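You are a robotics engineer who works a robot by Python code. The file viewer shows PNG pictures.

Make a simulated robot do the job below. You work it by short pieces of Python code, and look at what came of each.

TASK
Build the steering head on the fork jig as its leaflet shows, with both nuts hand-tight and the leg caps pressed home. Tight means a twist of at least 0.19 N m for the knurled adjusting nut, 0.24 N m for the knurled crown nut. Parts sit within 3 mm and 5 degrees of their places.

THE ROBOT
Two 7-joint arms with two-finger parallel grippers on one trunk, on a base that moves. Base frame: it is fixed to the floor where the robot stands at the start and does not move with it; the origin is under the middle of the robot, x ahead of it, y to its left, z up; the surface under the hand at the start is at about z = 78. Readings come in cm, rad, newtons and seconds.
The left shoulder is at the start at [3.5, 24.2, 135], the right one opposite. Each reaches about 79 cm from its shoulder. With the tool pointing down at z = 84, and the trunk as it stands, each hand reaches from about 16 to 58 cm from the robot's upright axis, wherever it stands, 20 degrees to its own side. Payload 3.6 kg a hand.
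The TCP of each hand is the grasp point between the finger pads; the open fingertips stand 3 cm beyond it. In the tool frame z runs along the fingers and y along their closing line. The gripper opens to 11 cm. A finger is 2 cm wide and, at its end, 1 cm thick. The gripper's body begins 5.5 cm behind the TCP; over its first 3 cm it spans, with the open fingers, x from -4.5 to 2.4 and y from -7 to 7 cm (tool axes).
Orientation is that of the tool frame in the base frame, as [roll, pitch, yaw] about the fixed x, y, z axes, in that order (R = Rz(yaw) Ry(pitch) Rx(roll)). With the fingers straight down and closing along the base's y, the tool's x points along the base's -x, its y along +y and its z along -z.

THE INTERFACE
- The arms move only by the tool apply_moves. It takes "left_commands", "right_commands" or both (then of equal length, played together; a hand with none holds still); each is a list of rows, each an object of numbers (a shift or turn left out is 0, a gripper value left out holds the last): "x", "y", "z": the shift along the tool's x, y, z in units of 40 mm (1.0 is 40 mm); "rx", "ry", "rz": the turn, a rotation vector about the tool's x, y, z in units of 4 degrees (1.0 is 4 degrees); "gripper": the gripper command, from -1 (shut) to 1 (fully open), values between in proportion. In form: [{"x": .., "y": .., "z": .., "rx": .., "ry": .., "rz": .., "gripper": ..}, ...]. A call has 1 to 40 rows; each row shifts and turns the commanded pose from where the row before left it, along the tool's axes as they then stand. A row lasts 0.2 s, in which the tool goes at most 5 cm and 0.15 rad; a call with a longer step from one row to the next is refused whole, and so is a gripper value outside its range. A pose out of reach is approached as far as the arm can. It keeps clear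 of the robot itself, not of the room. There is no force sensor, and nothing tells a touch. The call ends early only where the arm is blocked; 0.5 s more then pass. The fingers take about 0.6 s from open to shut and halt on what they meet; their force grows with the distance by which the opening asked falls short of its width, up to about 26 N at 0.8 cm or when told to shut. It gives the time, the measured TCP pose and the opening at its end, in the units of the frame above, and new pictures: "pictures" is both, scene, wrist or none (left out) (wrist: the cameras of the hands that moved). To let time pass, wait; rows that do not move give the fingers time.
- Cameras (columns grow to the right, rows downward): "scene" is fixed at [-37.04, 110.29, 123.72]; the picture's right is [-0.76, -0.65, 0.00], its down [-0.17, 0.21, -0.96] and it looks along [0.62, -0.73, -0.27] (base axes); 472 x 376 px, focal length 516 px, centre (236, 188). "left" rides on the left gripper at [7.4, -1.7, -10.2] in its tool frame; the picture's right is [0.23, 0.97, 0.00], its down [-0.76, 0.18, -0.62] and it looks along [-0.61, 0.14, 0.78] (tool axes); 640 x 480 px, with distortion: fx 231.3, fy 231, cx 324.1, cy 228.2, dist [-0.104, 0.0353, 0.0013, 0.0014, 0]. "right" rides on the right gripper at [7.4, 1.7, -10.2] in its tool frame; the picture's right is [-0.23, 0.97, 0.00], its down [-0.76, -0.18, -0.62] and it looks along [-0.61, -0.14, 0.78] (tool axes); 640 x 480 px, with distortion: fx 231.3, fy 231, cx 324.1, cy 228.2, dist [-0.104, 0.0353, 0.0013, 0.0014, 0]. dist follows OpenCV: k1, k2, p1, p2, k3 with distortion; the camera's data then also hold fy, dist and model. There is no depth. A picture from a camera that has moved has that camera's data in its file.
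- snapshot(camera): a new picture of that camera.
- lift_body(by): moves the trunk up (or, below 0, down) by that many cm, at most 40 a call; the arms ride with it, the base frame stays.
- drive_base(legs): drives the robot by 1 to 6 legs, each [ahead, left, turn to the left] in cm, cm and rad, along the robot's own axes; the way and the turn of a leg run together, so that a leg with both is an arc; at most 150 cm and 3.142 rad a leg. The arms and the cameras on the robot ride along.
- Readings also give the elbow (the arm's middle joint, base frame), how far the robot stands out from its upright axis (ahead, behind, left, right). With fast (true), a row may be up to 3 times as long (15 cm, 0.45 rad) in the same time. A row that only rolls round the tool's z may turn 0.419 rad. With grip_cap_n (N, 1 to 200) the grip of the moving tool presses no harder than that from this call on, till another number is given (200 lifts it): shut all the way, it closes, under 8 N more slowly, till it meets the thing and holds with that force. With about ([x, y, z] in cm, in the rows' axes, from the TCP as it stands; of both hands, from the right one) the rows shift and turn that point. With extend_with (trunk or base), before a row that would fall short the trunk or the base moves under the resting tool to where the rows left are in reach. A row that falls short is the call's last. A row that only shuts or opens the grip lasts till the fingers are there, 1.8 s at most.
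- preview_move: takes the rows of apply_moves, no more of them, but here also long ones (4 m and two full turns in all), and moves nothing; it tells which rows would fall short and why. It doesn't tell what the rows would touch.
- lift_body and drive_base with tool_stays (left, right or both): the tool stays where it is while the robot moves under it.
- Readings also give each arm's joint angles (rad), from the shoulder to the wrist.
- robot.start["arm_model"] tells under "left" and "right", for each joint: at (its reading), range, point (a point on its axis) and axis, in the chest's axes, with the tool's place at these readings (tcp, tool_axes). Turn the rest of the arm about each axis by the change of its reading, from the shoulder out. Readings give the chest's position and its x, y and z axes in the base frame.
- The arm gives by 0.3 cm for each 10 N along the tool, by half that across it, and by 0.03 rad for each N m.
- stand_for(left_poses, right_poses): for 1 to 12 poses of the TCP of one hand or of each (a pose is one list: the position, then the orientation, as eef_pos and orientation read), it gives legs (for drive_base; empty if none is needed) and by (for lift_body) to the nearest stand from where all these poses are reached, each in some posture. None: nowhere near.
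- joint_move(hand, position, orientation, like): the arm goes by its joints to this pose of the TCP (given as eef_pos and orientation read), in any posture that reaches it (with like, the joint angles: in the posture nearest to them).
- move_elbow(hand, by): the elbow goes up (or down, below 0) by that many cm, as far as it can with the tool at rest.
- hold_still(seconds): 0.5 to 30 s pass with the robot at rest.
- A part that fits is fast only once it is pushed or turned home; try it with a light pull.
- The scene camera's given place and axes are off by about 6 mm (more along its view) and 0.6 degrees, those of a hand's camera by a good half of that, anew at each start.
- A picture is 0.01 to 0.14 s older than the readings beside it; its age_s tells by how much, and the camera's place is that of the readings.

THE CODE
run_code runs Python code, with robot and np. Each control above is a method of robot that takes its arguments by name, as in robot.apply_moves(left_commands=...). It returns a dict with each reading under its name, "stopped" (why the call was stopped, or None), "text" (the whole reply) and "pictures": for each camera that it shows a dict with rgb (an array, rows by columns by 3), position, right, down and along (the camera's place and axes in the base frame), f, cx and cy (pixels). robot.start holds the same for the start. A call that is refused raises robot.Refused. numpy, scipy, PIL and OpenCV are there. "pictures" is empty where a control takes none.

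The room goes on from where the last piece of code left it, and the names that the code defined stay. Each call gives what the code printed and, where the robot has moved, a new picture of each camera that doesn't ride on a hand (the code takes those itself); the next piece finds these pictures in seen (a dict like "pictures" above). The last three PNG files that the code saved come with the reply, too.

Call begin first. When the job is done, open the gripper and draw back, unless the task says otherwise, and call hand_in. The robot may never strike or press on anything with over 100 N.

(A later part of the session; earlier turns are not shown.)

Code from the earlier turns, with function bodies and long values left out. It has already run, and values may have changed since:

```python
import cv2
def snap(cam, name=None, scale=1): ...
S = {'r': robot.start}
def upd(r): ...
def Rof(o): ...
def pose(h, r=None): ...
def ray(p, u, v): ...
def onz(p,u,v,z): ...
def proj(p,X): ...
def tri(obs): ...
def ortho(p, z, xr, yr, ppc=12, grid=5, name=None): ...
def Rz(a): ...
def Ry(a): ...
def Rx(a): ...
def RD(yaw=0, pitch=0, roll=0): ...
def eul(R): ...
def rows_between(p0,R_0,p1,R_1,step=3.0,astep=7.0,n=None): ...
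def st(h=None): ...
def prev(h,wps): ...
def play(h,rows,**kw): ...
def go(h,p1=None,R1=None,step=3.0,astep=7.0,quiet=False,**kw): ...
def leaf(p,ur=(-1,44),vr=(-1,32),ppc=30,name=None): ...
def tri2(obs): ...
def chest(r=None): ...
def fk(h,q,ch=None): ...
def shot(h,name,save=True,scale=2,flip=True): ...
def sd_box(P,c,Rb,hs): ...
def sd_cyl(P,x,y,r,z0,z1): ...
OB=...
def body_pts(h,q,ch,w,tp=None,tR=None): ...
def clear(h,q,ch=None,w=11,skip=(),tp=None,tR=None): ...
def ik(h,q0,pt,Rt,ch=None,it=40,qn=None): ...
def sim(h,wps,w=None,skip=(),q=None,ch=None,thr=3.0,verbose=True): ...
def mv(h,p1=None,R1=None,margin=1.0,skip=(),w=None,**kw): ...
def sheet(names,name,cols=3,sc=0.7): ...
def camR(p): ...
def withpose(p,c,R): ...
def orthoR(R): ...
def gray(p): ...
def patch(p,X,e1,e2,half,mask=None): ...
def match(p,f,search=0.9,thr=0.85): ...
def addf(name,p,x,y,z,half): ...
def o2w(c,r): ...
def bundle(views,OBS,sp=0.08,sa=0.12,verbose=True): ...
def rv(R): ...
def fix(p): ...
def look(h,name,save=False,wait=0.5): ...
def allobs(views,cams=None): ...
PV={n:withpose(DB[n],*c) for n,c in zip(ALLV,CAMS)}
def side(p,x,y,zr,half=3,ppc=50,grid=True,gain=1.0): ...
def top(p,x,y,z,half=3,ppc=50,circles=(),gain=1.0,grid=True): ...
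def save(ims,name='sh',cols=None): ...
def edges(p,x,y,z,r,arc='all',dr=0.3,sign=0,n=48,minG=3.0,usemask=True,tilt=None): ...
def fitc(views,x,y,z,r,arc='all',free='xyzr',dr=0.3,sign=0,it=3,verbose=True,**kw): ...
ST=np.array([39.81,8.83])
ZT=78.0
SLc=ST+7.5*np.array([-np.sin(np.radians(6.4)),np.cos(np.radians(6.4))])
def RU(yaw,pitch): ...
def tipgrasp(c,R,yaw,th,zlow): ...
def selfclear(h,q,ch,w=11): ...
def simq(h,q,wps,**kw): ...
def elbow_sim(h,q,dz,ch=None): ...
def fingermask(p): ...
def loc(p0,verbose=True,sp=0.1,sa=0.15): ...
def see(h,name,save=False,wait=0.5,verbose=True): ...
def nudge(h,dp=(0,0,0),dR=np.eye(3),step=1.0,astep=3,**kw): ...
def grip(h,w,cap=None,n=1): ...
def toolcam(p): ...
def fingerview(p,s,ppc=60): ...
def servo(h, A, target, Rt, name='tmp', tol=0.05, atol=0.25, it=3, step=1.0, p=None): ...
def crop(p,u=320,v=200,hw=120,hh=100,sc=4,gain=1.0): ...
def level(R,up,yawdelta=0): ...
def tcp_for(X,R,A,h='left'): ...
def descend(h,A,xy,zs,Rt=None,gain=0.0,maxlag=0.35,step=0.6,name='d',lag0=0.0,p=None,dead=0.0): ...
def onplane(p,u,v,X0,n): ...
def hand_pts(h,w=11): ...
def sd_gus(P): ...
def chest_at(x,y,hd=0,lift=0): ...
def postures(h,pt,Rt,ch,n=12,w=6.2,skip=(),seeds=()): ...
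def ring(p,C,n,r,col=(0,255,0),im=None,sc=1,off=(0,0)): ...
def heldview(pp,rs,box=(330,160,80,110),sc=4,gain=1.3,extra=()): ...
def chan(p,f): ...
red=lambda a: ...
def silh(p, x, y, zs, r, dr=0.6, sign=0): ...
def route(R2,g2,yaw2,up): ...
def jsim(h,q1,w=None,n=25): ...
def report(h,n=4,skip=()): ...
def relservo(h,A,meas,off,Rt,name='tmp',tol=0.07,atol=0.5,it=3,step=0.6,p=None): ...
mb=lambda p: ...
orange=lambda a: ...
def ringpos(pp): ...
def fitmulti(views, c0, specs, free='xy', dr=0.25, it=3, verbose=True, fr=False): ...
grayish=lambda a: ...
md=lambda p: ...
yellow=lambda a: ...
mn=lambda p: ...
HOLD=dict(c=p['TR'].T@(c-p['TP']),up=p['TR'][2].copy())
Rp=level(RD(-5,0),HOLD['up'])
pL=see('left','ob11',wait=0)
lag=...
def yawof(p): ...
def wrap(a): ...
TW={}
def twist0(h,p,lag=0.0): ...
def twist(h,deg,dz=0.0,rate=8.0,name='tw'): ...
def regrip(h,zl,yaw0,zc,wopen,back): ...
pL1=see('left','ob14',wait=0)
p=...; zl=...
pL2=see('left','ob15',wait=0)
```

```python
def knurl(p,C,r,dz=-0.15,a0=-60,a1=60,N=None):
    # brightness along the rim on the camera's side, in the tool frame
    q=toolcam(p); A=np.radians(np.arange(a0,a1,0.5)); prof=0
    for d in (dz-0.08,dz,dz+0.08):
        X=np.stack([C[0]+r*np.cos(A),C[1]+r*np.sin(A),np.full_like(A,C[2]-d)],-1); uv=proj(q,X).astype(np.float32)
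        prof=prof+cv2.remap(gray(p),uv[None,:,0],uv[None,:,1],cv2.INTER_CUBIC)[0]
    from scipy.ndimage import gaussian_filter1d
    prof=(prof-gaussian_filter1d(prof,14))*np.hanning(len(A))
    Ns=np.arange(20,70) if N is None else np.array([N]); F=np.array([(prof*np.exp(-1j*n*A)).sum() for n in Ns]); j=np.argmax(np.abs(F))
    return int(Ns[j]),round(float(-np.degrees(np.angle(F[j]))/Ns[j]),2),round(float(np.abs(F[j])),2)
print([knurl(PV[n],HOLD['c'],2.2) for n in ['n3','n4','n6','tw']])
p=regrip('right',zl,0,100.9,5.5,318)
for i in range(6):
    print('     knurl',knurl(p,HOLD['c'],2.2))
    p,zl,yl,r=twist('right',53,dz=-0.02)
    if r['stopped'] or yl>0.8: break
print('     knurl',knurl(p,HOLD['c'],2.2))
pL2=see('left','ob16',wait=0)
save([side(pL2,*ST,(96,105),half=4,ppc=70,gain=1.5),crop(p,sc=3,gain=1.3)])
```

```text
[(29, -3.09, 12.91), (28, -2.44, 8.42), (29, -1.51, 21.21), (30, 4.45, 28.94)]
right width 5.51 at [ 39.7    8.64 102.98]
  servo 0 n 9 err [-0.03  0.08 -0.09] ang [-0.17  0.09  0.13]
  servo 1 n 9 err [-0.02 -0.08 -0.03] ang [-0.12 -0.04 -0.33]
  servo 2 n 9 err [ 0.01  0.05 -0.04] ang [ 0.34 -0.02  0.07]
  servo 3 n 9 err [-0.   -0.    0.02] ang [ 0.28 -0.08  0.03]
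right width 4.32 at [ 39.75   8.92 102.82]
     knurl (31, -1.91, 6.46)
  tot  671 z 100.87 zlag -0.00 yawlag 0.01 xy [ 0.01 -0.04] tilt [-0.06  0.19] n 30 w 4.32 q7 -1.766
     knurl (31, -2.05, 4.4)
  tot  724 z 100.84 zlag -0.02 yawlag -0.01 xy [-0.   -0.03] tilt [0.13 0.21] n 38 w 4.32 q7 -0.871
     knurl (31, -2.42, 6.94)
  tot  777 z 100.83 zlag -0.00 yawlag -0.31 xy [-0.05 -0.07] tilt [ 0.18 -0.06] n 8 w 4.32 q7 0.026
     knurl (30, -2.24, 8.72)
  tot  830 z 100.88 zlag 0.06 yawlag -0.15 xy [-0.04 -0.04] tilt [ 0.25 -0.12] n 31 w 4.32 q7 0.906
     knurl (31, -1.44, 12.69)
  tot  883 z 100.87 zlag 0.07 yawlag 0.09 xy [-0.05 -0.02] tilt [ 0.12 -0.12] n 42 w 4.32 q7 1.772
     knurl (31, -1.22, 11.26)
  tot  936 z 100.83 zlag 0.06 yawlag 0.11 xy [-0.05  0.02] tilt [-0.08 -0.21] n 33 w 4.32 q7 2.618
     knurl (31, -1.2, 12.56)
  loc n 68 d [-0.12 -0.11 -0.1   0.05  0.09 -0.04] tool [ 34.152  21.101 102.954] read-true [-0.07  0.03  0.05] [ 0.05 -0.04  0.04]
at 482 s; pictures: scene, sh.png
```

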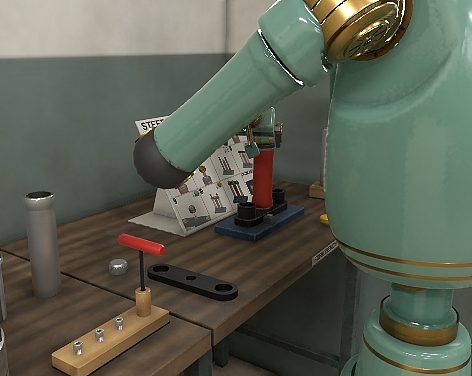

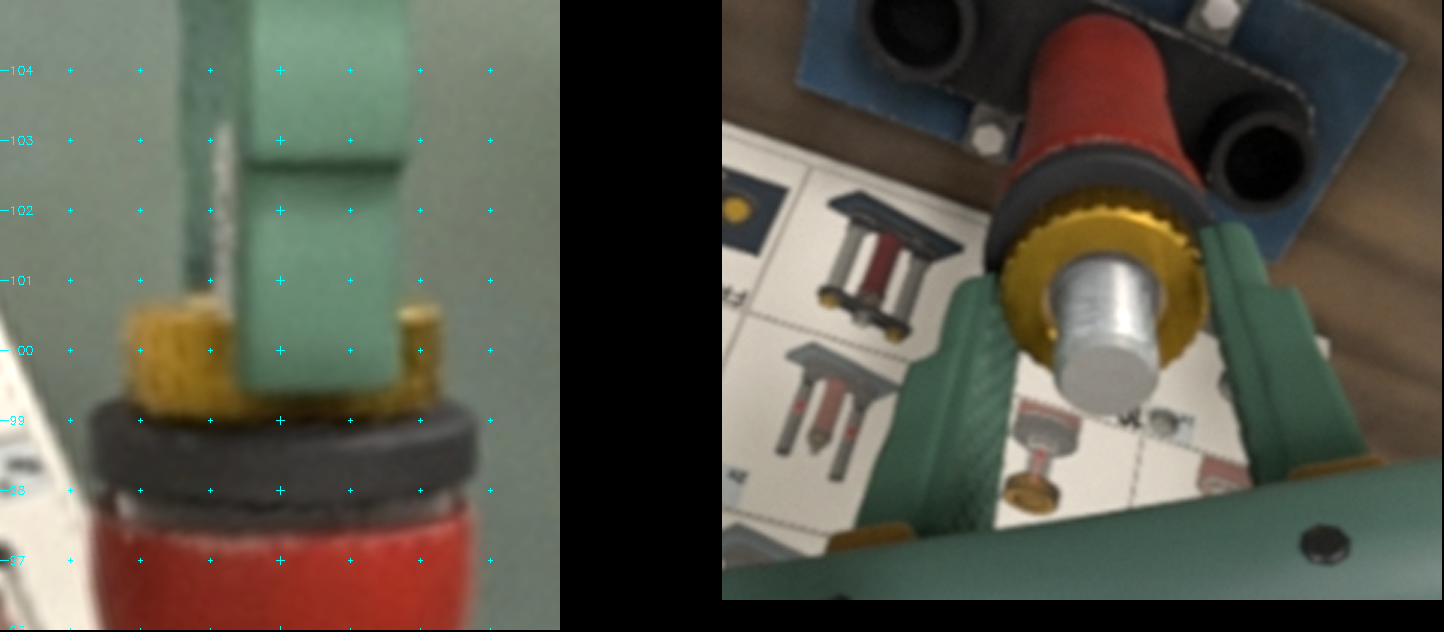

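```python
def stroke(h,p,r_,step=20,nmax=16,lim=0.9,dz=-0.007,N=30,kdz=-0.15):
    k0=knurl(p,HOLD['c'],r_,dz=kdz,N=N); print('     knurl',k0); per=360/N
    for i in range(nmax):
        p,zl,yl,r=twist(h,step,dz=dz,rate=5); k=knurl(p,HOLD['c'],r_,dz=kdz,N=N); sl=(k[1]-k0[1]+per/2)%per-per/2; print('        slip %.1f amp %.0f'%(sl,k[2]))
        if r['stopped'] or yl>lim or abs(sl)>2.5: break
    return p,zl,yl
p=regrip('right',zl,0,100.8,5.5,318)
p,zl,yl=stroke('right',p,2.2)
pL2=see('left','ob17',wait=0)
save([side(pL2,*ST,(96,105),half=4,ppc=70,gain=1.5),crop(p,sc=3,gain=1.3)])
```

```text
right width 5.52 at [ 39.75   8.83 102.94]
  servo 0 n 10 err [-0.05  0.04 -0.16] ang [-0.04  0.15 -0.16]
  servo 1 n 9 err [0.09 0.03 0.06] ang [-0.04  0.09 -0.12]
  servo 2 n 8 err [-0.06 -0.02 -0.07] ang [ 0.17 -0.14  0.22]
  servo 3 n 9 err [ 0.07 -0.09 -0.01] ang [ 0.2  -0.19  0.25]
right width 4.31 at [ 39.69   8.89 102.67]
     knurl (30, 4.25, 20.49)
  tot  956 z 100.78 zlag -0.00 yawlag -0.26 xy [-0.03  0.  ] tilt [ 0.27 -0.16] n 24 w 4.31 q7 -2.332
        slip -0.0 amp 22
  tot  976 z 100.77 zlag -0.01 yawlag -0.14 xy [-0.05  0.  ] tilt [ 0.04 -0.2 ] n 34 w 4.31 q7 -1.988
        slip -0.0 amp 20
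  tot  996 z 100.77 zlag 0.00 yawlag -0.06 xy [-0.03  0.02] tilt [ 0.05 -0.21] n 26 w 4.31 q7 -1.649
        slip -0.2 amp 19
  tot 1016 z 100.75 zlag -0.01 yawlag -0.19 xy [-0.02  0.04] tilt [-0.04 -0.18] n 36 w 4.31 q7 -1.309
        slip -0.2 amp 20
  tot 1036 z 100.74 zlag -0.01 yawlag -0.41 xy [0.   0.06] tilt [-0.1  -0.14] n 41 w 4.31 q7 -0.963
        slip -0.1 amp 19
  tot 1056 z 100.72 zlag -0.03 yawlag -0.15 xy [0.05 0.04] tilt [-0.08 -0.12] n 30 w 4.31 q7 -0.63
        slip -0.3 amp 13
  tot 1076 z 100.76 zlag 0.01 yawlag 0.52 xy [ 0.04 -0.01] tilt [-0.1  -0.17] n 20 w 4.31 q7 -0.304
        slip 0.1 amp 10
  tot 1096 z 100.71 zlag -0.03 yawlag -0.04 xy [ 0.01 -0.04] tilt [-0.18 -0.14] n 8 w 4.29 q7 0.04
        slip -4.2 amp 24
  loc n 68 d [-0.13 -0.1  -0.09  0.06  0.09 -0.04] tool [ 34.113  21.082 102.969] read-true [-0.06  0.04  0.05] [ 0.03 -0.02  0.04]
at 507 s; pictures: scene, sh.png
```

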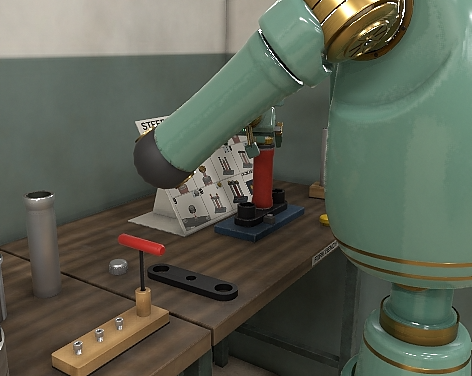

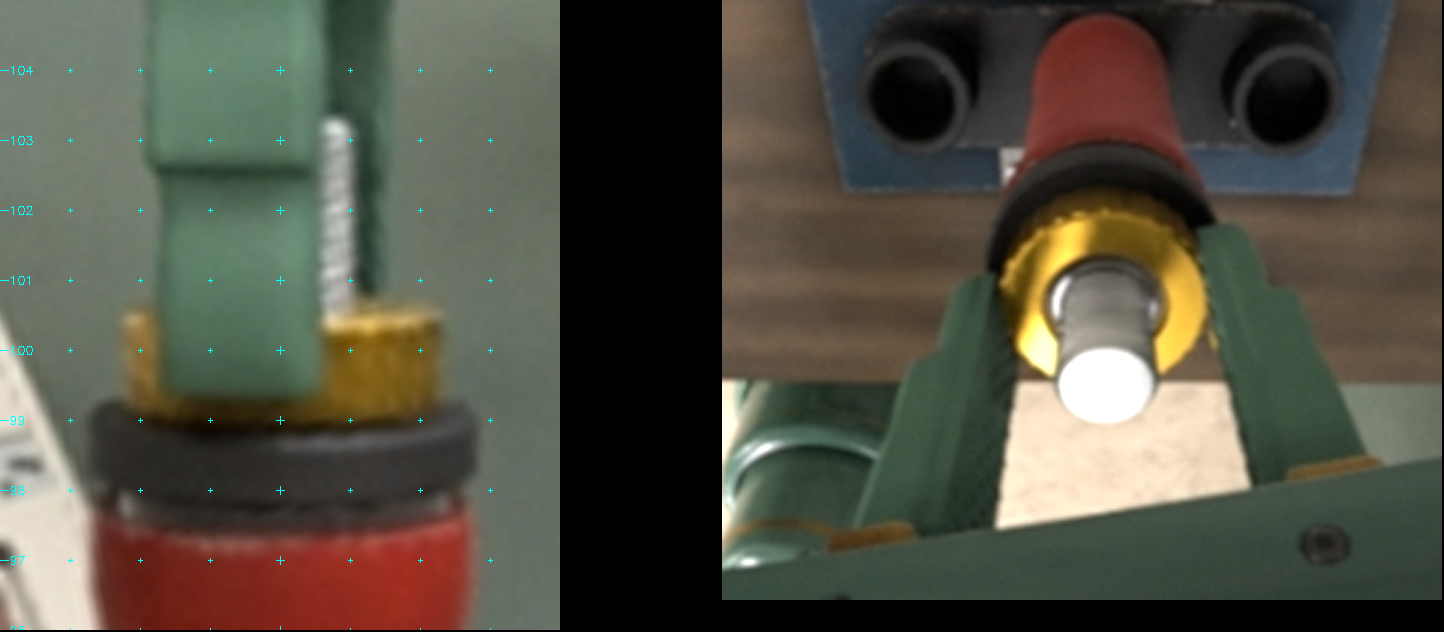

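```python
for i in range(8):
    p,zl,yl,r=twist('right',4,rate=2); print('        knurl',knurl(p,HOLD['c'],2.2,N=30),'read lag %.2f'%wrap(yawof(dict(TR=p['tR']))-TW['yaw']))
```

```text
tot 1100 z 100.73 zlag -0.01 yawlag 0.46 xy [ 0.06 -0.02] tilt [-0.15 -0.11] n 9 w 4.3 q7 0.099
        knurl (30, -4.11, 29.53) read lag 0.62
  tot 1104 z 100.67 zlag -0.06 yawlag 0.56 xy [-0.02 -0.04] tilt [-0.18 -0.23] n 8 w 4.32 q7 0.162
        knurl (30, 4.6, 21.58) read lag 0.55
  tot 1108 z 100.73 zlag -0.01 yawlag 0.22 xy [ 0.1  -0.08] tilt [ 0.03 -0.37] n 10 w 4.34 q7 0.234
        knurl (30, -0.77, 22.06) read lag 0.26
  tot 1112 z 100.74 zlag 0.01 yawlag 0.20 xy [ 0.04 -0.07] tilt [ 0.01 -0.32] n 11 w 4.32 q7 0.3
        knurl (30, -4.25, 27.8) read lag 0.19
code22:18: RuntimeWarning: overflow encountered in cast
  uv=proj(p,X+A[...,None]*e1+B[...,None]*e2).astype(np.float32)
  tot 1116 z 100.82 zlag 0.09 yawlag -0.16 xy [ 0.01 -0.04] tilt [ 0.14 -0.07] n 14 w 4.29 q7 0.375
        knurl (30, 3.41, 17.17) read lag -0.17
  tot 1120 z 100.76 zlag 0.02 yawlag 0.53 xy [ 0.08 -0.06] tilt [ 0.14 -0.2 ] n 12 w 4.28 q7 0.426
        knurl (30, 0.06, 22.7) read lag 0.62
  tot 1124 z 100.80 zlag 0.07 yawlag 0.66 xy [ 0.04 -0.06] tilt [ 0.24 -0.26] n 19 w 4.3 q7 0.492
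        knurl (30, -3.77, 16.25) read lag 0.73
  tot 1128 z 100.79 zlag 0.05 yawlag 0.51 xy [ 0.06 -0.07] tilt [-0.06 -0.08] n 22 w 4.31 q7 0.564
        knurl (30, 4.23, 15.83) read lag 0.60
at 516 s; pictures: scene
```

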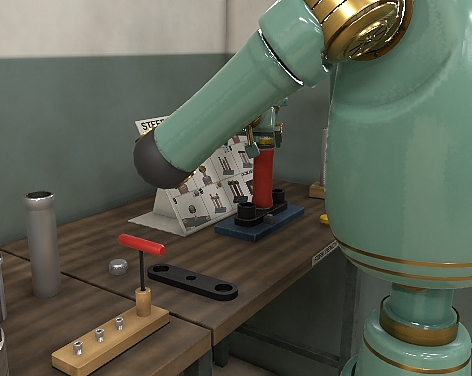

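```python
import warnings; warnings.filterwarnings('ignore')
y0=yawof(p); q0=p['q']; grip('right',5.5,n=2); p=see('right','sb',verbose=False); print('spring-back deg',wrap(y0-yawof(p)),'q7',q0[6],p['q'][6])
p=regrip('right',0,-20,100.7,5.5,170)
k0=knurl(p,HOLD['c'],2.2,N=30); print(k0)
for i in range(10):
    p,zl,yl,r=twist('right',0.5 if i<6 else 2,rate=1); print('        knurl',knurl(p,HOLD['c'],2.2,N=30))
```

```text
right width 5.55 at [ 39.77   8.84 102.67]
spring-back deg 0.6867187639015526 q7 0.564 0.576
right width 5.55 at [ 39.78   8.85 102.67]
  servo 0 n 23 err [ 0.02  0.04 -0.05] ang [ 0.06 -0.08  1.94]
  servo 1 n 23 err [ 0.01 -0.07  0.  ] ang [ 0.04 -0.06  0.23]
  servo 2 n 24 err [-0.04  0.06  0.  ] ang [-0.3   0.25 -0.32]
  servo 3 n 23 err [-0.01 -0.04  0.07] ang [ 0.03 -0.12  0.23]
right width 4.29 at [ 39.86   8.81 102.63]
(30, -5.1, 21.42)
  tot 1128 z 100.65 zlag 0.00 yawlag 0.50 xy [-0.03  0.  ] tilt [0.21 0.13] n 25 w 4.29 q7 -2.323
        knurl (30, -5.16, 21.64)
  tot 1129 z 100.66 zlag 0.00 yawlag 0.43 xy [-0.03  0.01] tilt [0.21 0.15] n 25 w 4.29 q7 -2.313
        knurl (30, -5.68, 27.59)
  tot 1130 z 100.65 zlag -0.01 yawlag 0.58 xy [-0.06  0.02] tilt [0.19 0.17] n 26 w 4.3 q7 -2.307
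        knurl (30, -5.93, 28.0)
  tot 1130 z 100.67 zlag 0.02 yawlag 0.49 xy [-0.05  0.03] tilt [0.34 0.22] n 23 w 4.3 q7 -2.297
        knurl (30, 5.56, 28.98)
  tot 1130 z 100.67 zlag 0.01 yawlag 0.58 xy [-0.08  0.04] tilt [0.33 0.25] n 24 w 4.27 q7 -2.29
        knurl (30, 5.06, 26.99)
  tot 1131 z 100.65 zlag -0.00 yawlag 0.47 xy [-0.1   0.03] tilt [0.35 0.24] n 23 w 4.27 q7 -2.279
        knurl (30, 4.61, 25.24)
  tot 1133 z 100.68 zlag 0.03 yawlag 0.79 xy [-0.03  0.02] tilt [ 0.23 -0.01] n 23 w 4.29 q7 -2.251
        knurl (30, 2.93, 24.3)
  tot 1135 z 100.69 zlag 0.04 yawlag 0.87 xy [-0.09  0.04] tilt [0.14 0.03] n 25 w 4.27 q7 -2.217
        knurl (30, 1.06, 28.32)
  tot 1137 z 100.68 zlag 0.03 yawlag 1.07 xy [-0.1   0.05] tilt [0.18 0.03] n 26 w 4.28 q7 -2.185
        knurl (30, -0.88, 21.58)
  tot 1139 z 100.68 zlag 0.02 yawlag 1.13 xy [-0.1   0.04] tilt [0.25 0.03] n 28 w 4.34 q7 -2.152
        knurl (30, -2.8, 19.87)
at 536 s; pictures: scene
```

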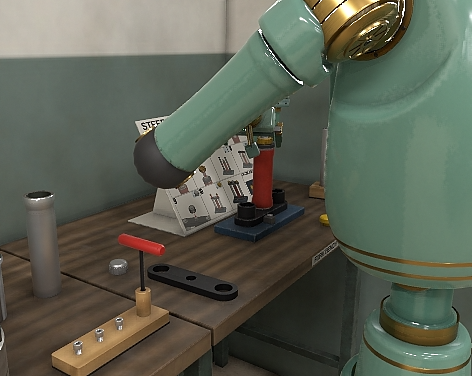

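```python
y0=yawof(p); grip('right',6,n=2); p=see('right','sb',verbose=False); print('spring-back deg',wrap(y0-yawof(p)))
nudge('right',(0,0,8),step=1.5)
OB['tube']=lambda P:np.minimum(sd_cyl(P,*ST,2.8,82,99.2),sd_cyl(P,*ST,2.25,82,100.7))
pL=see('left','ob18',wait=0); save([side(pL,*ST,(96,105),half=4,ppc=70,gain=1.5)],'sh2')
Rl=RD(-83,5)
mv('right',(38,-8,112),Rl,astep=8); mv('right',(36,-17,110),Rl); report('right'); p=see('right','lg0',True)
```

```text
right width 6.02 at [ 39.7    8.95 102.53]
spring-back deg 1.0527769754922929
  loc n 68 d [-0.12 -0.1  -0.09  0.05  0.1  -0.05] tool [ 34.124  21.078 102.973] read-true [-0.07  0.03  0.05] [ 0.03 -0.02  0.05]
right at [ 38.14  -7.93 111.87] err [ 0.14  0.07 -0.13] aerr [0.07 0.04 0.23] elb [12.07, -19.05, 133.59] w 6.02
right at [ 35.97 -16.96 110.04] err [-0.03  0.04  0.04] aerr [ 0.08 -0.08 -0.05] elb [7.58, -21.9, 131.43] w 6.02
      {('rwall', 'elbow'): 7.5, ('rwall', 'fore'): 8.2, ('legA', 'finger'): 8.3, ('legB', 'finger'): 9.0} q [2.049, 1.203, -2.047, 1.566, -2.072, 1.792, -1.92]
  loc n 0 d [0. 0. 0. 0. 0. 0.] tool [ 35.904 -16.986 110.031] read-true [-0.04 -0.03 -0.02] [-0.03  0.15  0.08]
at 543 s; pictures: scene, sh2.png, lg0.png
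```

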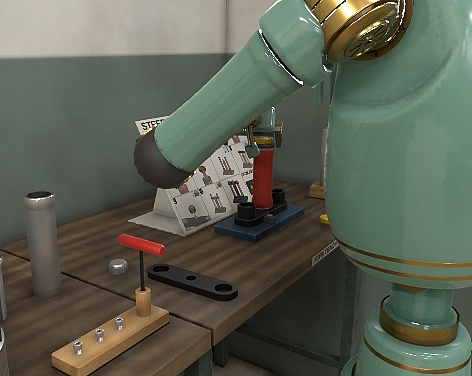

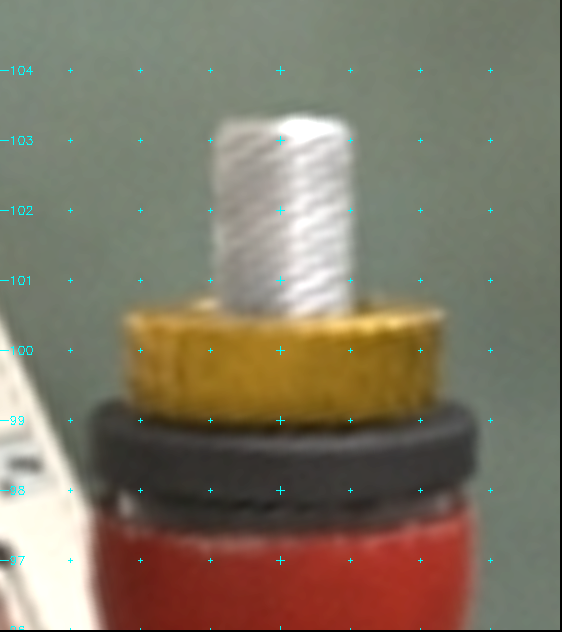

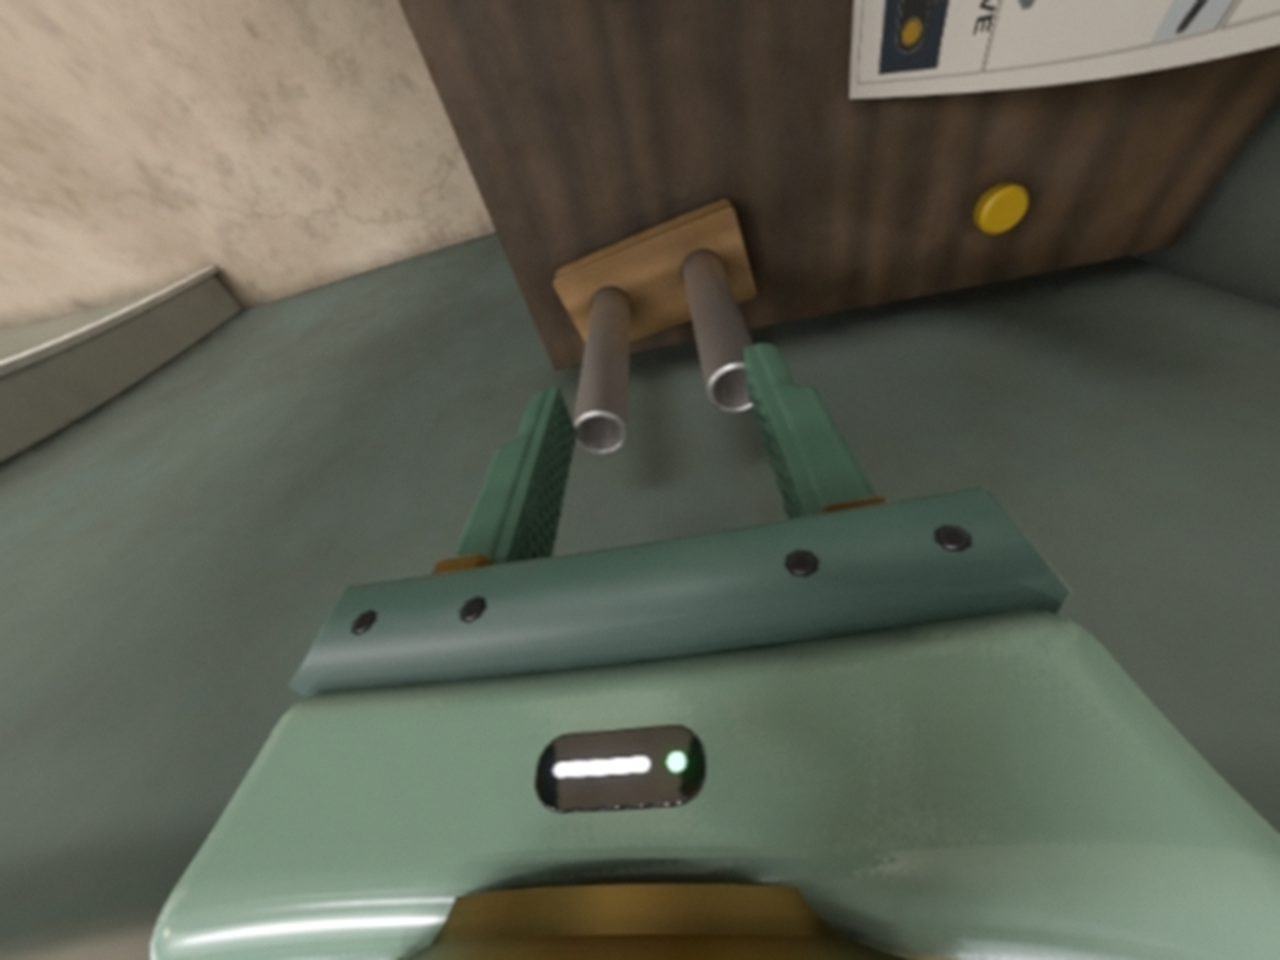

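```python
a,e=tri([(PV['lg0'],733/2,386/2),(PV['t1'],266/2,456/2),(PV['pr'],256/2,214/2),(PV['b2a'],1065/2,126/2)]);print(a,e)
b,e=tri([(PV['lg0'],600/2,431/2),(PV['t1'],139/2,508/2),(PV['b2a'],1132/2,146/2)]);print(b,e)
lv=[PV[n] for n in ['lg0','t1','t3','t106','pr','cr0','cr1']]
LAf=fitc(lv,*a,1.3,'all',sign=1,dr=0.25,minG=2,usemask=False); LBf=fitc([PV[n] for n in ['lg0','t1','t3','t106','cr0','cr1','cs2']],*b,1.3,'all',sign=1,dr=0.25,minG=2,usemask=False)
save([top(p,*X[:3],half=2.3,ppc=55,circles=[X[3],1.6],gain=1.2) for X in (LAf,LBf) for p in lv[:4]],'sh',cols=4)
for X in (LAf,LBf):
    for n in ['lg0','cs5','t1']: print(n,silh(PV[n],*X[:2],[84,90,97],1.6,dr=0.5)[0].round(2).tolist())
```

```text
[ 40.045 -23.547  98.631] [[0.2, -0.3], [-0.0, -1.4], [-1.5, -0.7], [-0.1, -0.4]]
[ 31.884 -25.708  98.709] [[-1.5, -0.3], [0.5, -1.0], [-0.0, -1.0]]
[ 40.175 -23.413  98.903   1.286] n 279 views 7 mad 0.049
[ 32.109 -25.58   98.922   1.273] n 267 views 6 mad 0.038
lg0 [[84.0, 0.1, 1.7], [90.0, 0.1, 1.66], [97.0, 0.05, 1.23]]
cs5 [[84.0, -0.05, 1.69], [90.0, 0.26, 1.42], [97.0, 0.25, 1.45]]
t1 [[84.0, -0.16, 1.62], [90.0, -0.16, 1.7], [97.0, -0.15, 1.65]]
lg0 [[84.0, 0.1, 1.7], [90.0, 0.06, 1.68], [97.0, 0.11, 1.63]]
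cs5 [[84.0, -0.05, 1.69], [90.0, -0.02, 1.68], [97.0, 0.25, 1.45]]
t1 [[84.0, 0.14, 1.32], [90.0, -0.35, 1.53], [97.0, -0.17, 1.63]]
at 543 s; pictures: sh.png
```

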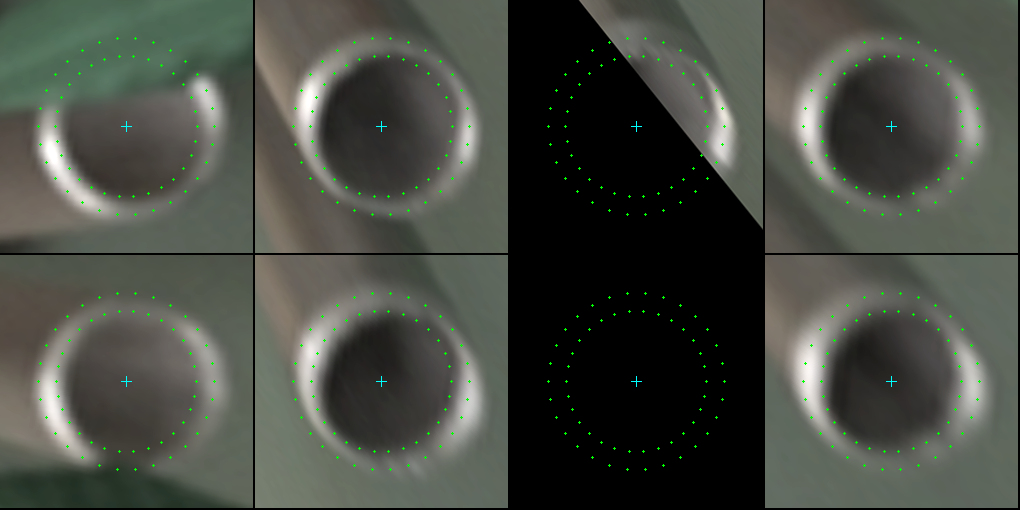

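```python
LA=np.array([40.15,-23.45]); LB=np.array([32.05,-25.65])
OB['legA']=lambda P:sd_cyl(P,*LA,1.65,ZT,98.9); OB['legB']=lambda P:sd_cyl(P,*LB,1.65,ZT,98.9); OB['rack']=lambda P:sd_box(P,np.array([36.1,-24.5,79.8]),Rz(15.2),np.array([7.6,3.6,1.8]))
mv('left',(33,30,100),RD(-62,50)); mv('left',(33.5,29,90),RD(-68,45)); report('left')
grip('right',5.2)
Ag=np.array([0,0,-0.6])   # where the leg's top is to be, in the tool frame
def mleg(X): return lambda p:fitmulti([p],[*X,98.9],[(0,1.3,'near',1,None),(0,1.66,'far',-1,None)],free='xy',verbose=False,dr=0.22)[:3]
mv('right',tcp_for([*LA,104.5],Rl,Ag,'right'),Rl); p=see('right','lg1'); print(mleg(LA)(p))
save([top(p,*mleg(LA)(p),half=2.3,ppc=70,circles=[1.3,1.66],gain=1.2)])
```

```text
left at [32.79 29.9  99.92] err [-0.21 -0.1  -0.08] aerr [-0.25  0.06  0.4 ] elb [15.15, 69.84, 109.05] w 10.95
left at [33.53 29.   90.09] err [0.03 0.   0.09] aerr [ 0.33  0.02 -0.34] elb [15.38, 66.66, 107.43] w 10.95
      {('tkey', 'fore'): 5.2, ('tkey', 'elbow'): 6.6, ('jig', 'finger'): 9.4, ('table', 'finger'): 9.5} q [0.857, 0.489, -1.333, 1.717, 1.112, -0.841, 0.183]
right width 5.23 at [ 35.98 -16.89 110.13]
right at [ 39.79 -23.69 104.07] err [-0.302 -0.214  0.084] aerr [-0.19 -0.17 -0.1 ] elb [11.44, -19.97, 129.55] w 5.23
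  loc n 0 d [0. 0. 0. 0. 0. 0.] tool [ 39.839 -23.846 104.021] read-true [0.06 0.17 0.23] [ 0.06  0.14 -0.03]
[ 40.141 -23.483  98.9  ]
at 548 s; pictures: scene, sh.png
```

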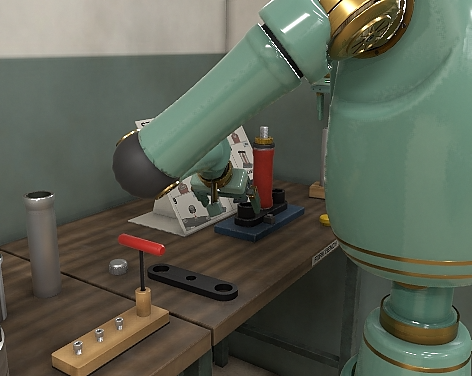

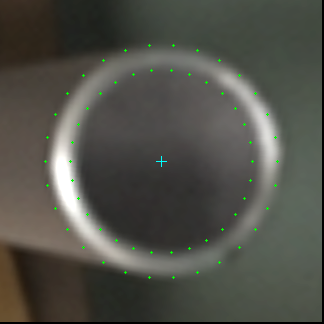

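```python
Ag=np.array([-0.1,0.03,-0.6])
def pickleg(X,nm):
    m=mleg(X)
    p=relservo('right',Ag,m,[0,0,4.2],Rl,it=2,tol=0.1,atol=0.3)
    p=relservo('right',Ag,m,[0,0,0],Rl,it=3,tol=0.06,atol=0.3,p=p,step=0.8,name=nm+'a'); report('right',5)
    grip('right',0,cap=8,n=2); grip('right',0,cap=200,n=2); p=see('right',nm+'b'); c=m(p)
    HOLD.clear(); HOLD.update(c=p['TR'].T@(c-p['TP']),up=p['TR'][2].copy()); print(HOLD)
    p,lag=descend('right',HOLD['c'],c[:2],[99.4,100.4,101.6,103,104.5],Rl,p=p,step=0.4,name=nm+'c')
    return p
p=pickleg(LA,'la')
save([heldview(PV[n],[(HOLD['c'],1.65),(HOLD['c']-20*HOLD['up'],1.65)],box=(330,160,110,130),sc=3) for n in('lab','lac')])
```

```text
servo 0 n 0 tgt [ 40.15 -23.49 103.1 ] err [ 0.28  0.41 -1.53] ang [0.24 0.31 0.07]
  servo 1 n 0 tgt [ 40.23 -23.47 103.1 ] err [-0.1   0.    0.18] ang [-0.2  -0.28  0.16]
  servo 2 n 0 tgt [ 40.32 -23.57 103.1 ] err [0.06 0.08 0.04] ang [-0.27 -0.15  0.11]
  servo 0 n 0 tgt [ 40.32 -23.57  98.9 ] err [ 0.06  0.08 -4.16] ang [-0.27 -0.15  0.11]
  servo 1 n 0 tgt [ 40.24 -23.44  98.9 ] err [ 0.04 -0.16 -0.16] ang [-0.2  -0.25  0.14]
  servo 2 n 0 tgt [ 40.12 -23.48  98.9 ] err [-0.01  0.06  0.09] ang [-0.27 -0.24  0.17]
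  servo 3 n 0 tgt [ 40.28 -23.6   98.9 ] err [ 0.02 -0.08 -0.05] ang [-0.23 -0.19  0.25]
      {('legA', 'finger'): 0.9, ('legB', 'finger'): 2.6, ('legA', 'body'): 4.9, ('rwall', 'body'): 5.0, ('legB', 'body'): 5.2} q [1.67, 1.03, -2.007, 1.075, -1.85, 1.428, -2.065]
right width 3.23 at [ 39.99 -23.22  98.44]
right width 3.24 at [ 40.01 -23.24  98.44]
  loc n 0 d [0. 0. 0. 0. 0. 0.] tool [ 40.229 -23.447  98.272] read-true [-0.22  0.21  0.17] [-0.01 -0.06 -0.  ]
{'c': array([-0.057,  0.027, -0.626]), 'up': array([-0.089, -0.002, -0.996])}
  z 99.40 lag -0.17 xy err [0.   0.12] n 0 w 3.24 [-0.11  0.05 -0.16]
  z 100.40 lag -0.07 xy err [-0.1  -0.06] n 0 w 3.24 [-0.05 -0.12 -0.1 ]
  z 101.60 lag 0.03 xy err [-0.   -0.04] n 0 w 3.24 [-0.14  0.07 -0.13]
  z 103.00 lag 0.08 xy err [0.04 0.09] n 0 w 3.24 [-0.04 -0.09 -0.14]
  z 104.50 lag 0.02 xy err [-0.14  0.02] n 0 w 3.24 [ 0.01 -0.07 -0.2 ]
at 565 s; pictures: scene, sh.png
```

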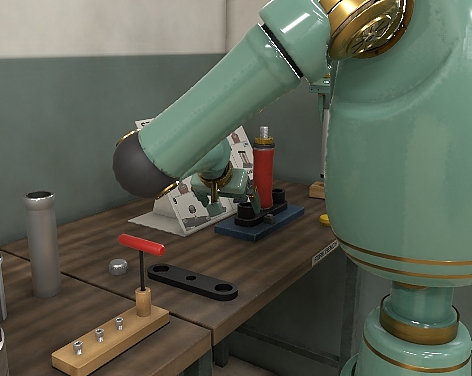

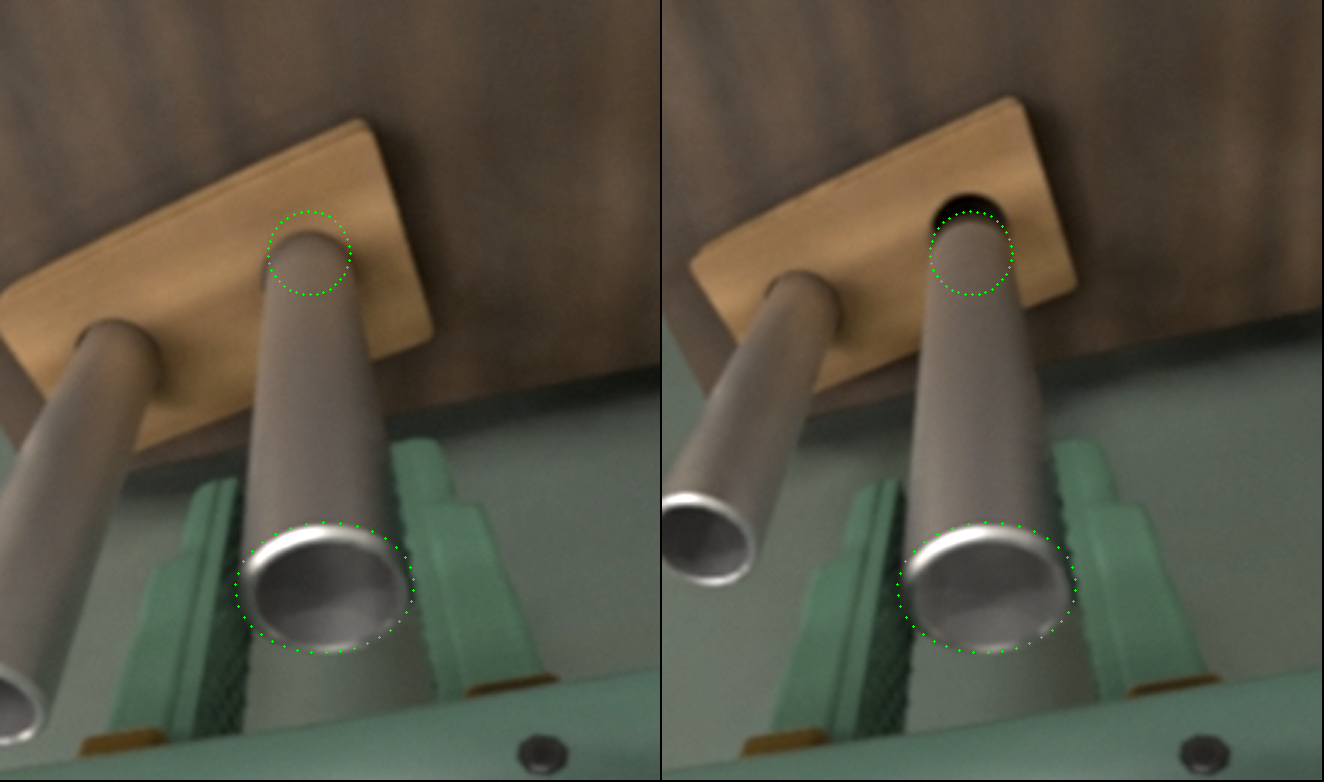

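```python
del OB['legA']
Rp=level(Rl,HOLD['up'])
def topat(X,R): return tcp_for(X,R,HOLD['c'],'right')
for X in [(40,-22,109),(33,-8,109),(30,8,109),(33,16,109),(*SLc,108)]: mv('right',topat(X,Rp),Rp,step=2.5,quiet=True)
p=servo('right',HOLD['c'],[*SLc,106.5],Rp,name='la1',it=2,tol=0.1,atol=0.3)
pL=see('left','ob19',wait=0)
save([side(pL,*SLc,(81,95),half=3.5,ppc=55,gain=1.6),heldview(p,[(HOLD['c'],1.6),(HOLD['c']-19*HOLD['up'],1.6)],box=(330,160,70,110),sc=3.5,gain=1.6,extra=[([*SLc,84.95],1.7)])])
```

```text
servo 0 n 55 err [-0.12 -0.01 -1.31] ang [ 0.17  0.14 -0.19]
  servo 1 n 51 err [-0.02 -0.04 -0.04] ang [-0.16 -0.11  0.08]
  loc n 27 d [-0.12  0.1  -0.13  0.04  0.09 -0.01] tool [33.76  29.011 90.122] read-true [-0.11  0.06 -0.03] [ 0.02 -0.02 -0.05]
at 574 s; pictures: scene, sh.png
```

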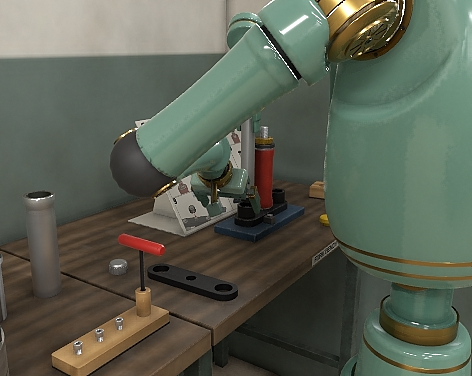

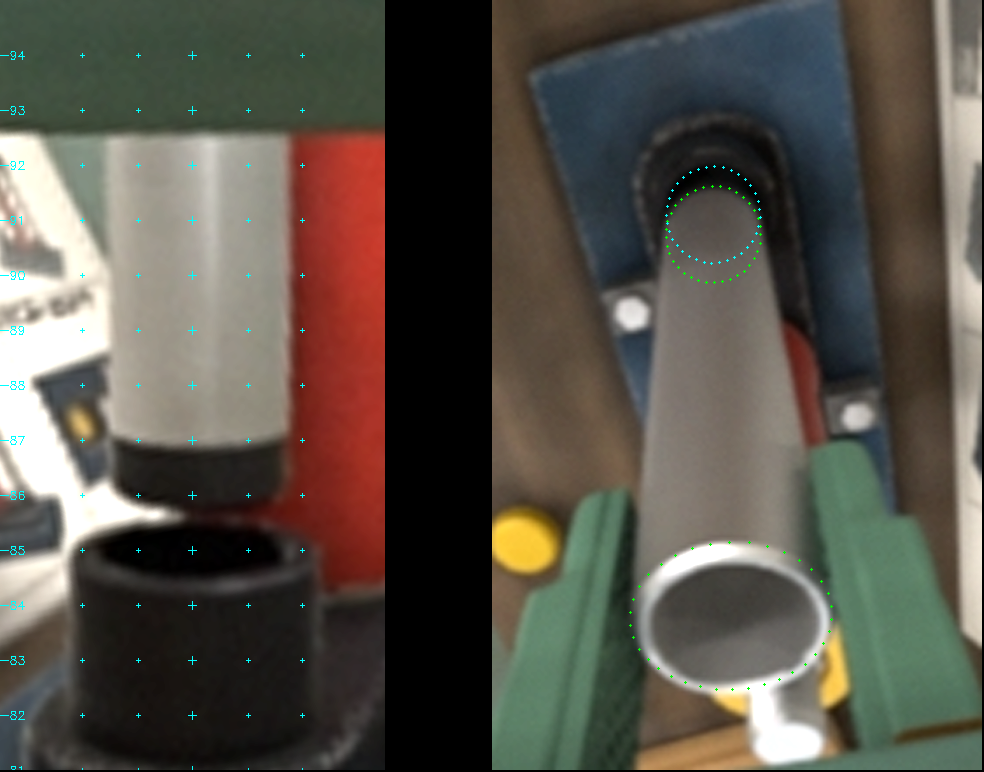

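```python
def legbottom(p,pL,XY):
    t=p['TP']+p['TR']@HOLD['c']; zb=t[2]-19.3; nom=t-19.3*(p['TR']@HOLD['up'])
    cb=fitc([p],*nom[:2],zb,1.6,'near',free='xy',dr=0.4,minG=1,usemask=False,sign=-1)
    d=np.array([*XY,0])-p['position']; d[2]=0; d/=np.linalg.norm(d); e1=np.array([d[1],-d[0]])
    o1,_=silh(p,*cb[:2],[zb+1.5,zb+3],1.6,dr=0.4); print('own',o1.round(2).tolist())
    o,e=silh(pL,*XY,[zb+0.6,zb+1.5,zb+3,zb+4.5],1.6,dr=0.45); s,_=silh(pL,*XY,[83.2,84.2],2.25,dr=0.3)
    print('top',t,'nominal',nom,'fit',cb[:2]-XY,'-> along e %.2f'%((cb[:2]-XY)@e[:2]),'| left',o.round(2).tolist(),'socket',s.round(2).tolist(),e)
    return cb,o,e
cb,o,e=legbottom(p,pL,SLc)
fitc([p],*SLc,84.95,1.7,'near',free='xy',dr=0.2,minG=0.5,sign=1,usemask=False); print(SLc)
```

```text
[38.896 16.262 87.24   1.6  ] n 24 views 1 mad 0.025
own [[88.74, -0.06, 1.7], [90.24, -0.05, 1.71]]
top [ 38.995  16.325 106.54 ] nominal [38.957 16.377 87.24 ] fit [-0.078 -0.021] -> along e 0.08 | left [[87.84, 0.09, 1.66], [88.74, 0.11, 1.66], [90.24, 0.03, 1.74], [91.74, 0.08, 1.67]] socket [[83.2, 0.0, 2.15], [84.2, -0.02, 2.21]] [-0.898 -0.439  0.   ]
[38.967 16.388 84.95   1.7  ] n 24 views 1 mad 0.028
[38.974 16.283]
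at 574 s; pictures: none, as the robot has not moved
```

```python
SLc=np.array([38.96,16.32]); SRc=np.array([40.64,1.39])
def insertleg(p,cb,XY,nm):
    HOLD['b']=p['TR'].T@(np.array([cb[0],cb[1]-0.04,cb[2]])-p['TP']); u=HOLD['c']-HOLD['b']; HOLD['up']=u/np.linalg.norm(u); HOLD['b']=HOLD['b']-1.15*HOLD['up']
    Rq=level(p['TR'],HOLD['up'])
    p=servo('right',HOLD['b'],[*XY,85.5],Rq,name=nm,it=4,tol=0.045,atol=0.4,p=p,step=0.4)
    p,lag=descend('right',HOLD['b'],XY,[85.0,84.6,84.1,83.4,82.7,82.2,81.8,81.5,81.2,80.9,80.6,80.3],Rq,p=p,step=0.3,maxlag=0.25,name=nm)
    print('top at',p['TP']+p['TR']@HOLD['c'])
    return p,lag
p,lag=insertleg(p,cb,SLc,'la2')
pL=see('left','ob20',wait=0)
save([side(pL,*SLc,(81,93),half=3.5,ppc=55,gain=1.6),crop(p,330,160,70,110,3,1.6)])
```

```text
servo 0 n 51 err [ 0.07  0.1  -0.59] ang [ 0.3  -0.29 -0.  ]
  servo 1 n 50 err [ 0.02 -0.09 -0.02] ang [-0.03 -0.    0.02]
  servo 2 n 49 err [ 0.02 -0.01 -0.01] ang [-0.03  0.03  0.01]
  z 85.00 lag 0.01 xy err [ 0.08 -0.08] n 45 w 3.24 [ 0.01 -0.02 -0.02]
  z 84.60 lag 0.01 xy err [-0.01 -0.07] n 44 w 3.25 [ 0.21  0.04 -0.03]
  z 84.10 lag -0.07 xy err [-0.01 -0.08] n 45 w 3.25 [ 0.17  0.03 -0.02]
  z 83.40 lag -0.03 xy err [ 0.03 -0.07] n 43 w 3.25 [ 0.02 -0.   -0.03]
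  z 82.70 lag 0.07 xy err [-0.02 -0.1 ] n 41 w 3.25 [ 0.    0.01 -0.05]
  z 82.20 lag 0.05 xy err [-0.01 -0.13] n 40 w 3.25 [ 0.12  0.02 -0.05]
  z 81.80 lag 0.33 xy err [-0.03 -0.12] n 40 w 3.25 [-0.12  0.1  -0.04]
  -> lagging, stop
top at [ 38.966  16.247 102.585]
  loc n 27 d [-0.17  0.1  -0.1   0.07  0.11  0.04] tool [33.673 29.028 90.16 ] read-true [-0.07  0.05 -0.06] [ 0.04 -0.09 -0.01]
at 585 s; pictures: scene, sh.png
```

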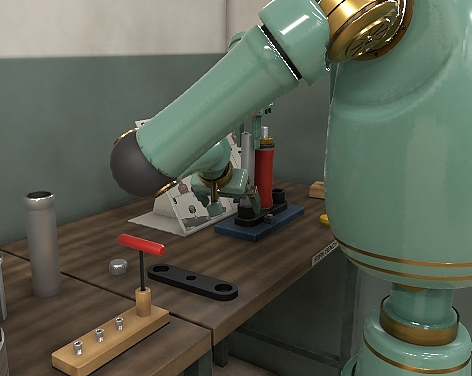

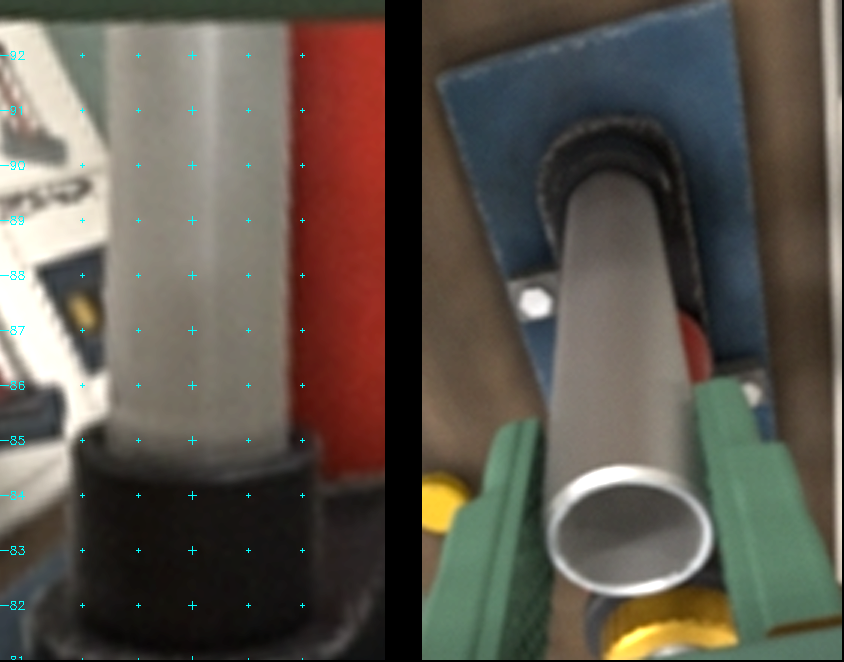

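```python
p,lag=descend('right',HOLD['b'],SLc,[81.55,81.35],p=p,step=0.2,maxlag=0.9,name='la3',lag0=lag)
print(mleg(SLc)(p) if False else '', p['TP'])
nudge('right',(0,0,lag-0.05))
save([leaf(PV['cs6'],(0.5,11.5),(0,10),ppc=55),leaf(PV['ob19'],(10.5,31),(0,10),ppc=45),leaf(PV['i1'],(0.5,11.5),(0,10),ppc=55),leaf(PV['i2'],(10.5,31),(0,10),ppc=45)],'sh',cols=2)
```

```text
z 81.55 lag 0.58 xy err [-0.03 -0.12] n 40 w 3.25 
  z 81.35 lag 0.78 xy err [-0.03 -0.05] n 40 w 3.25 
 [ 38.944  16.364 101.947]
at 588 s; pictures: scene, sh.png
```

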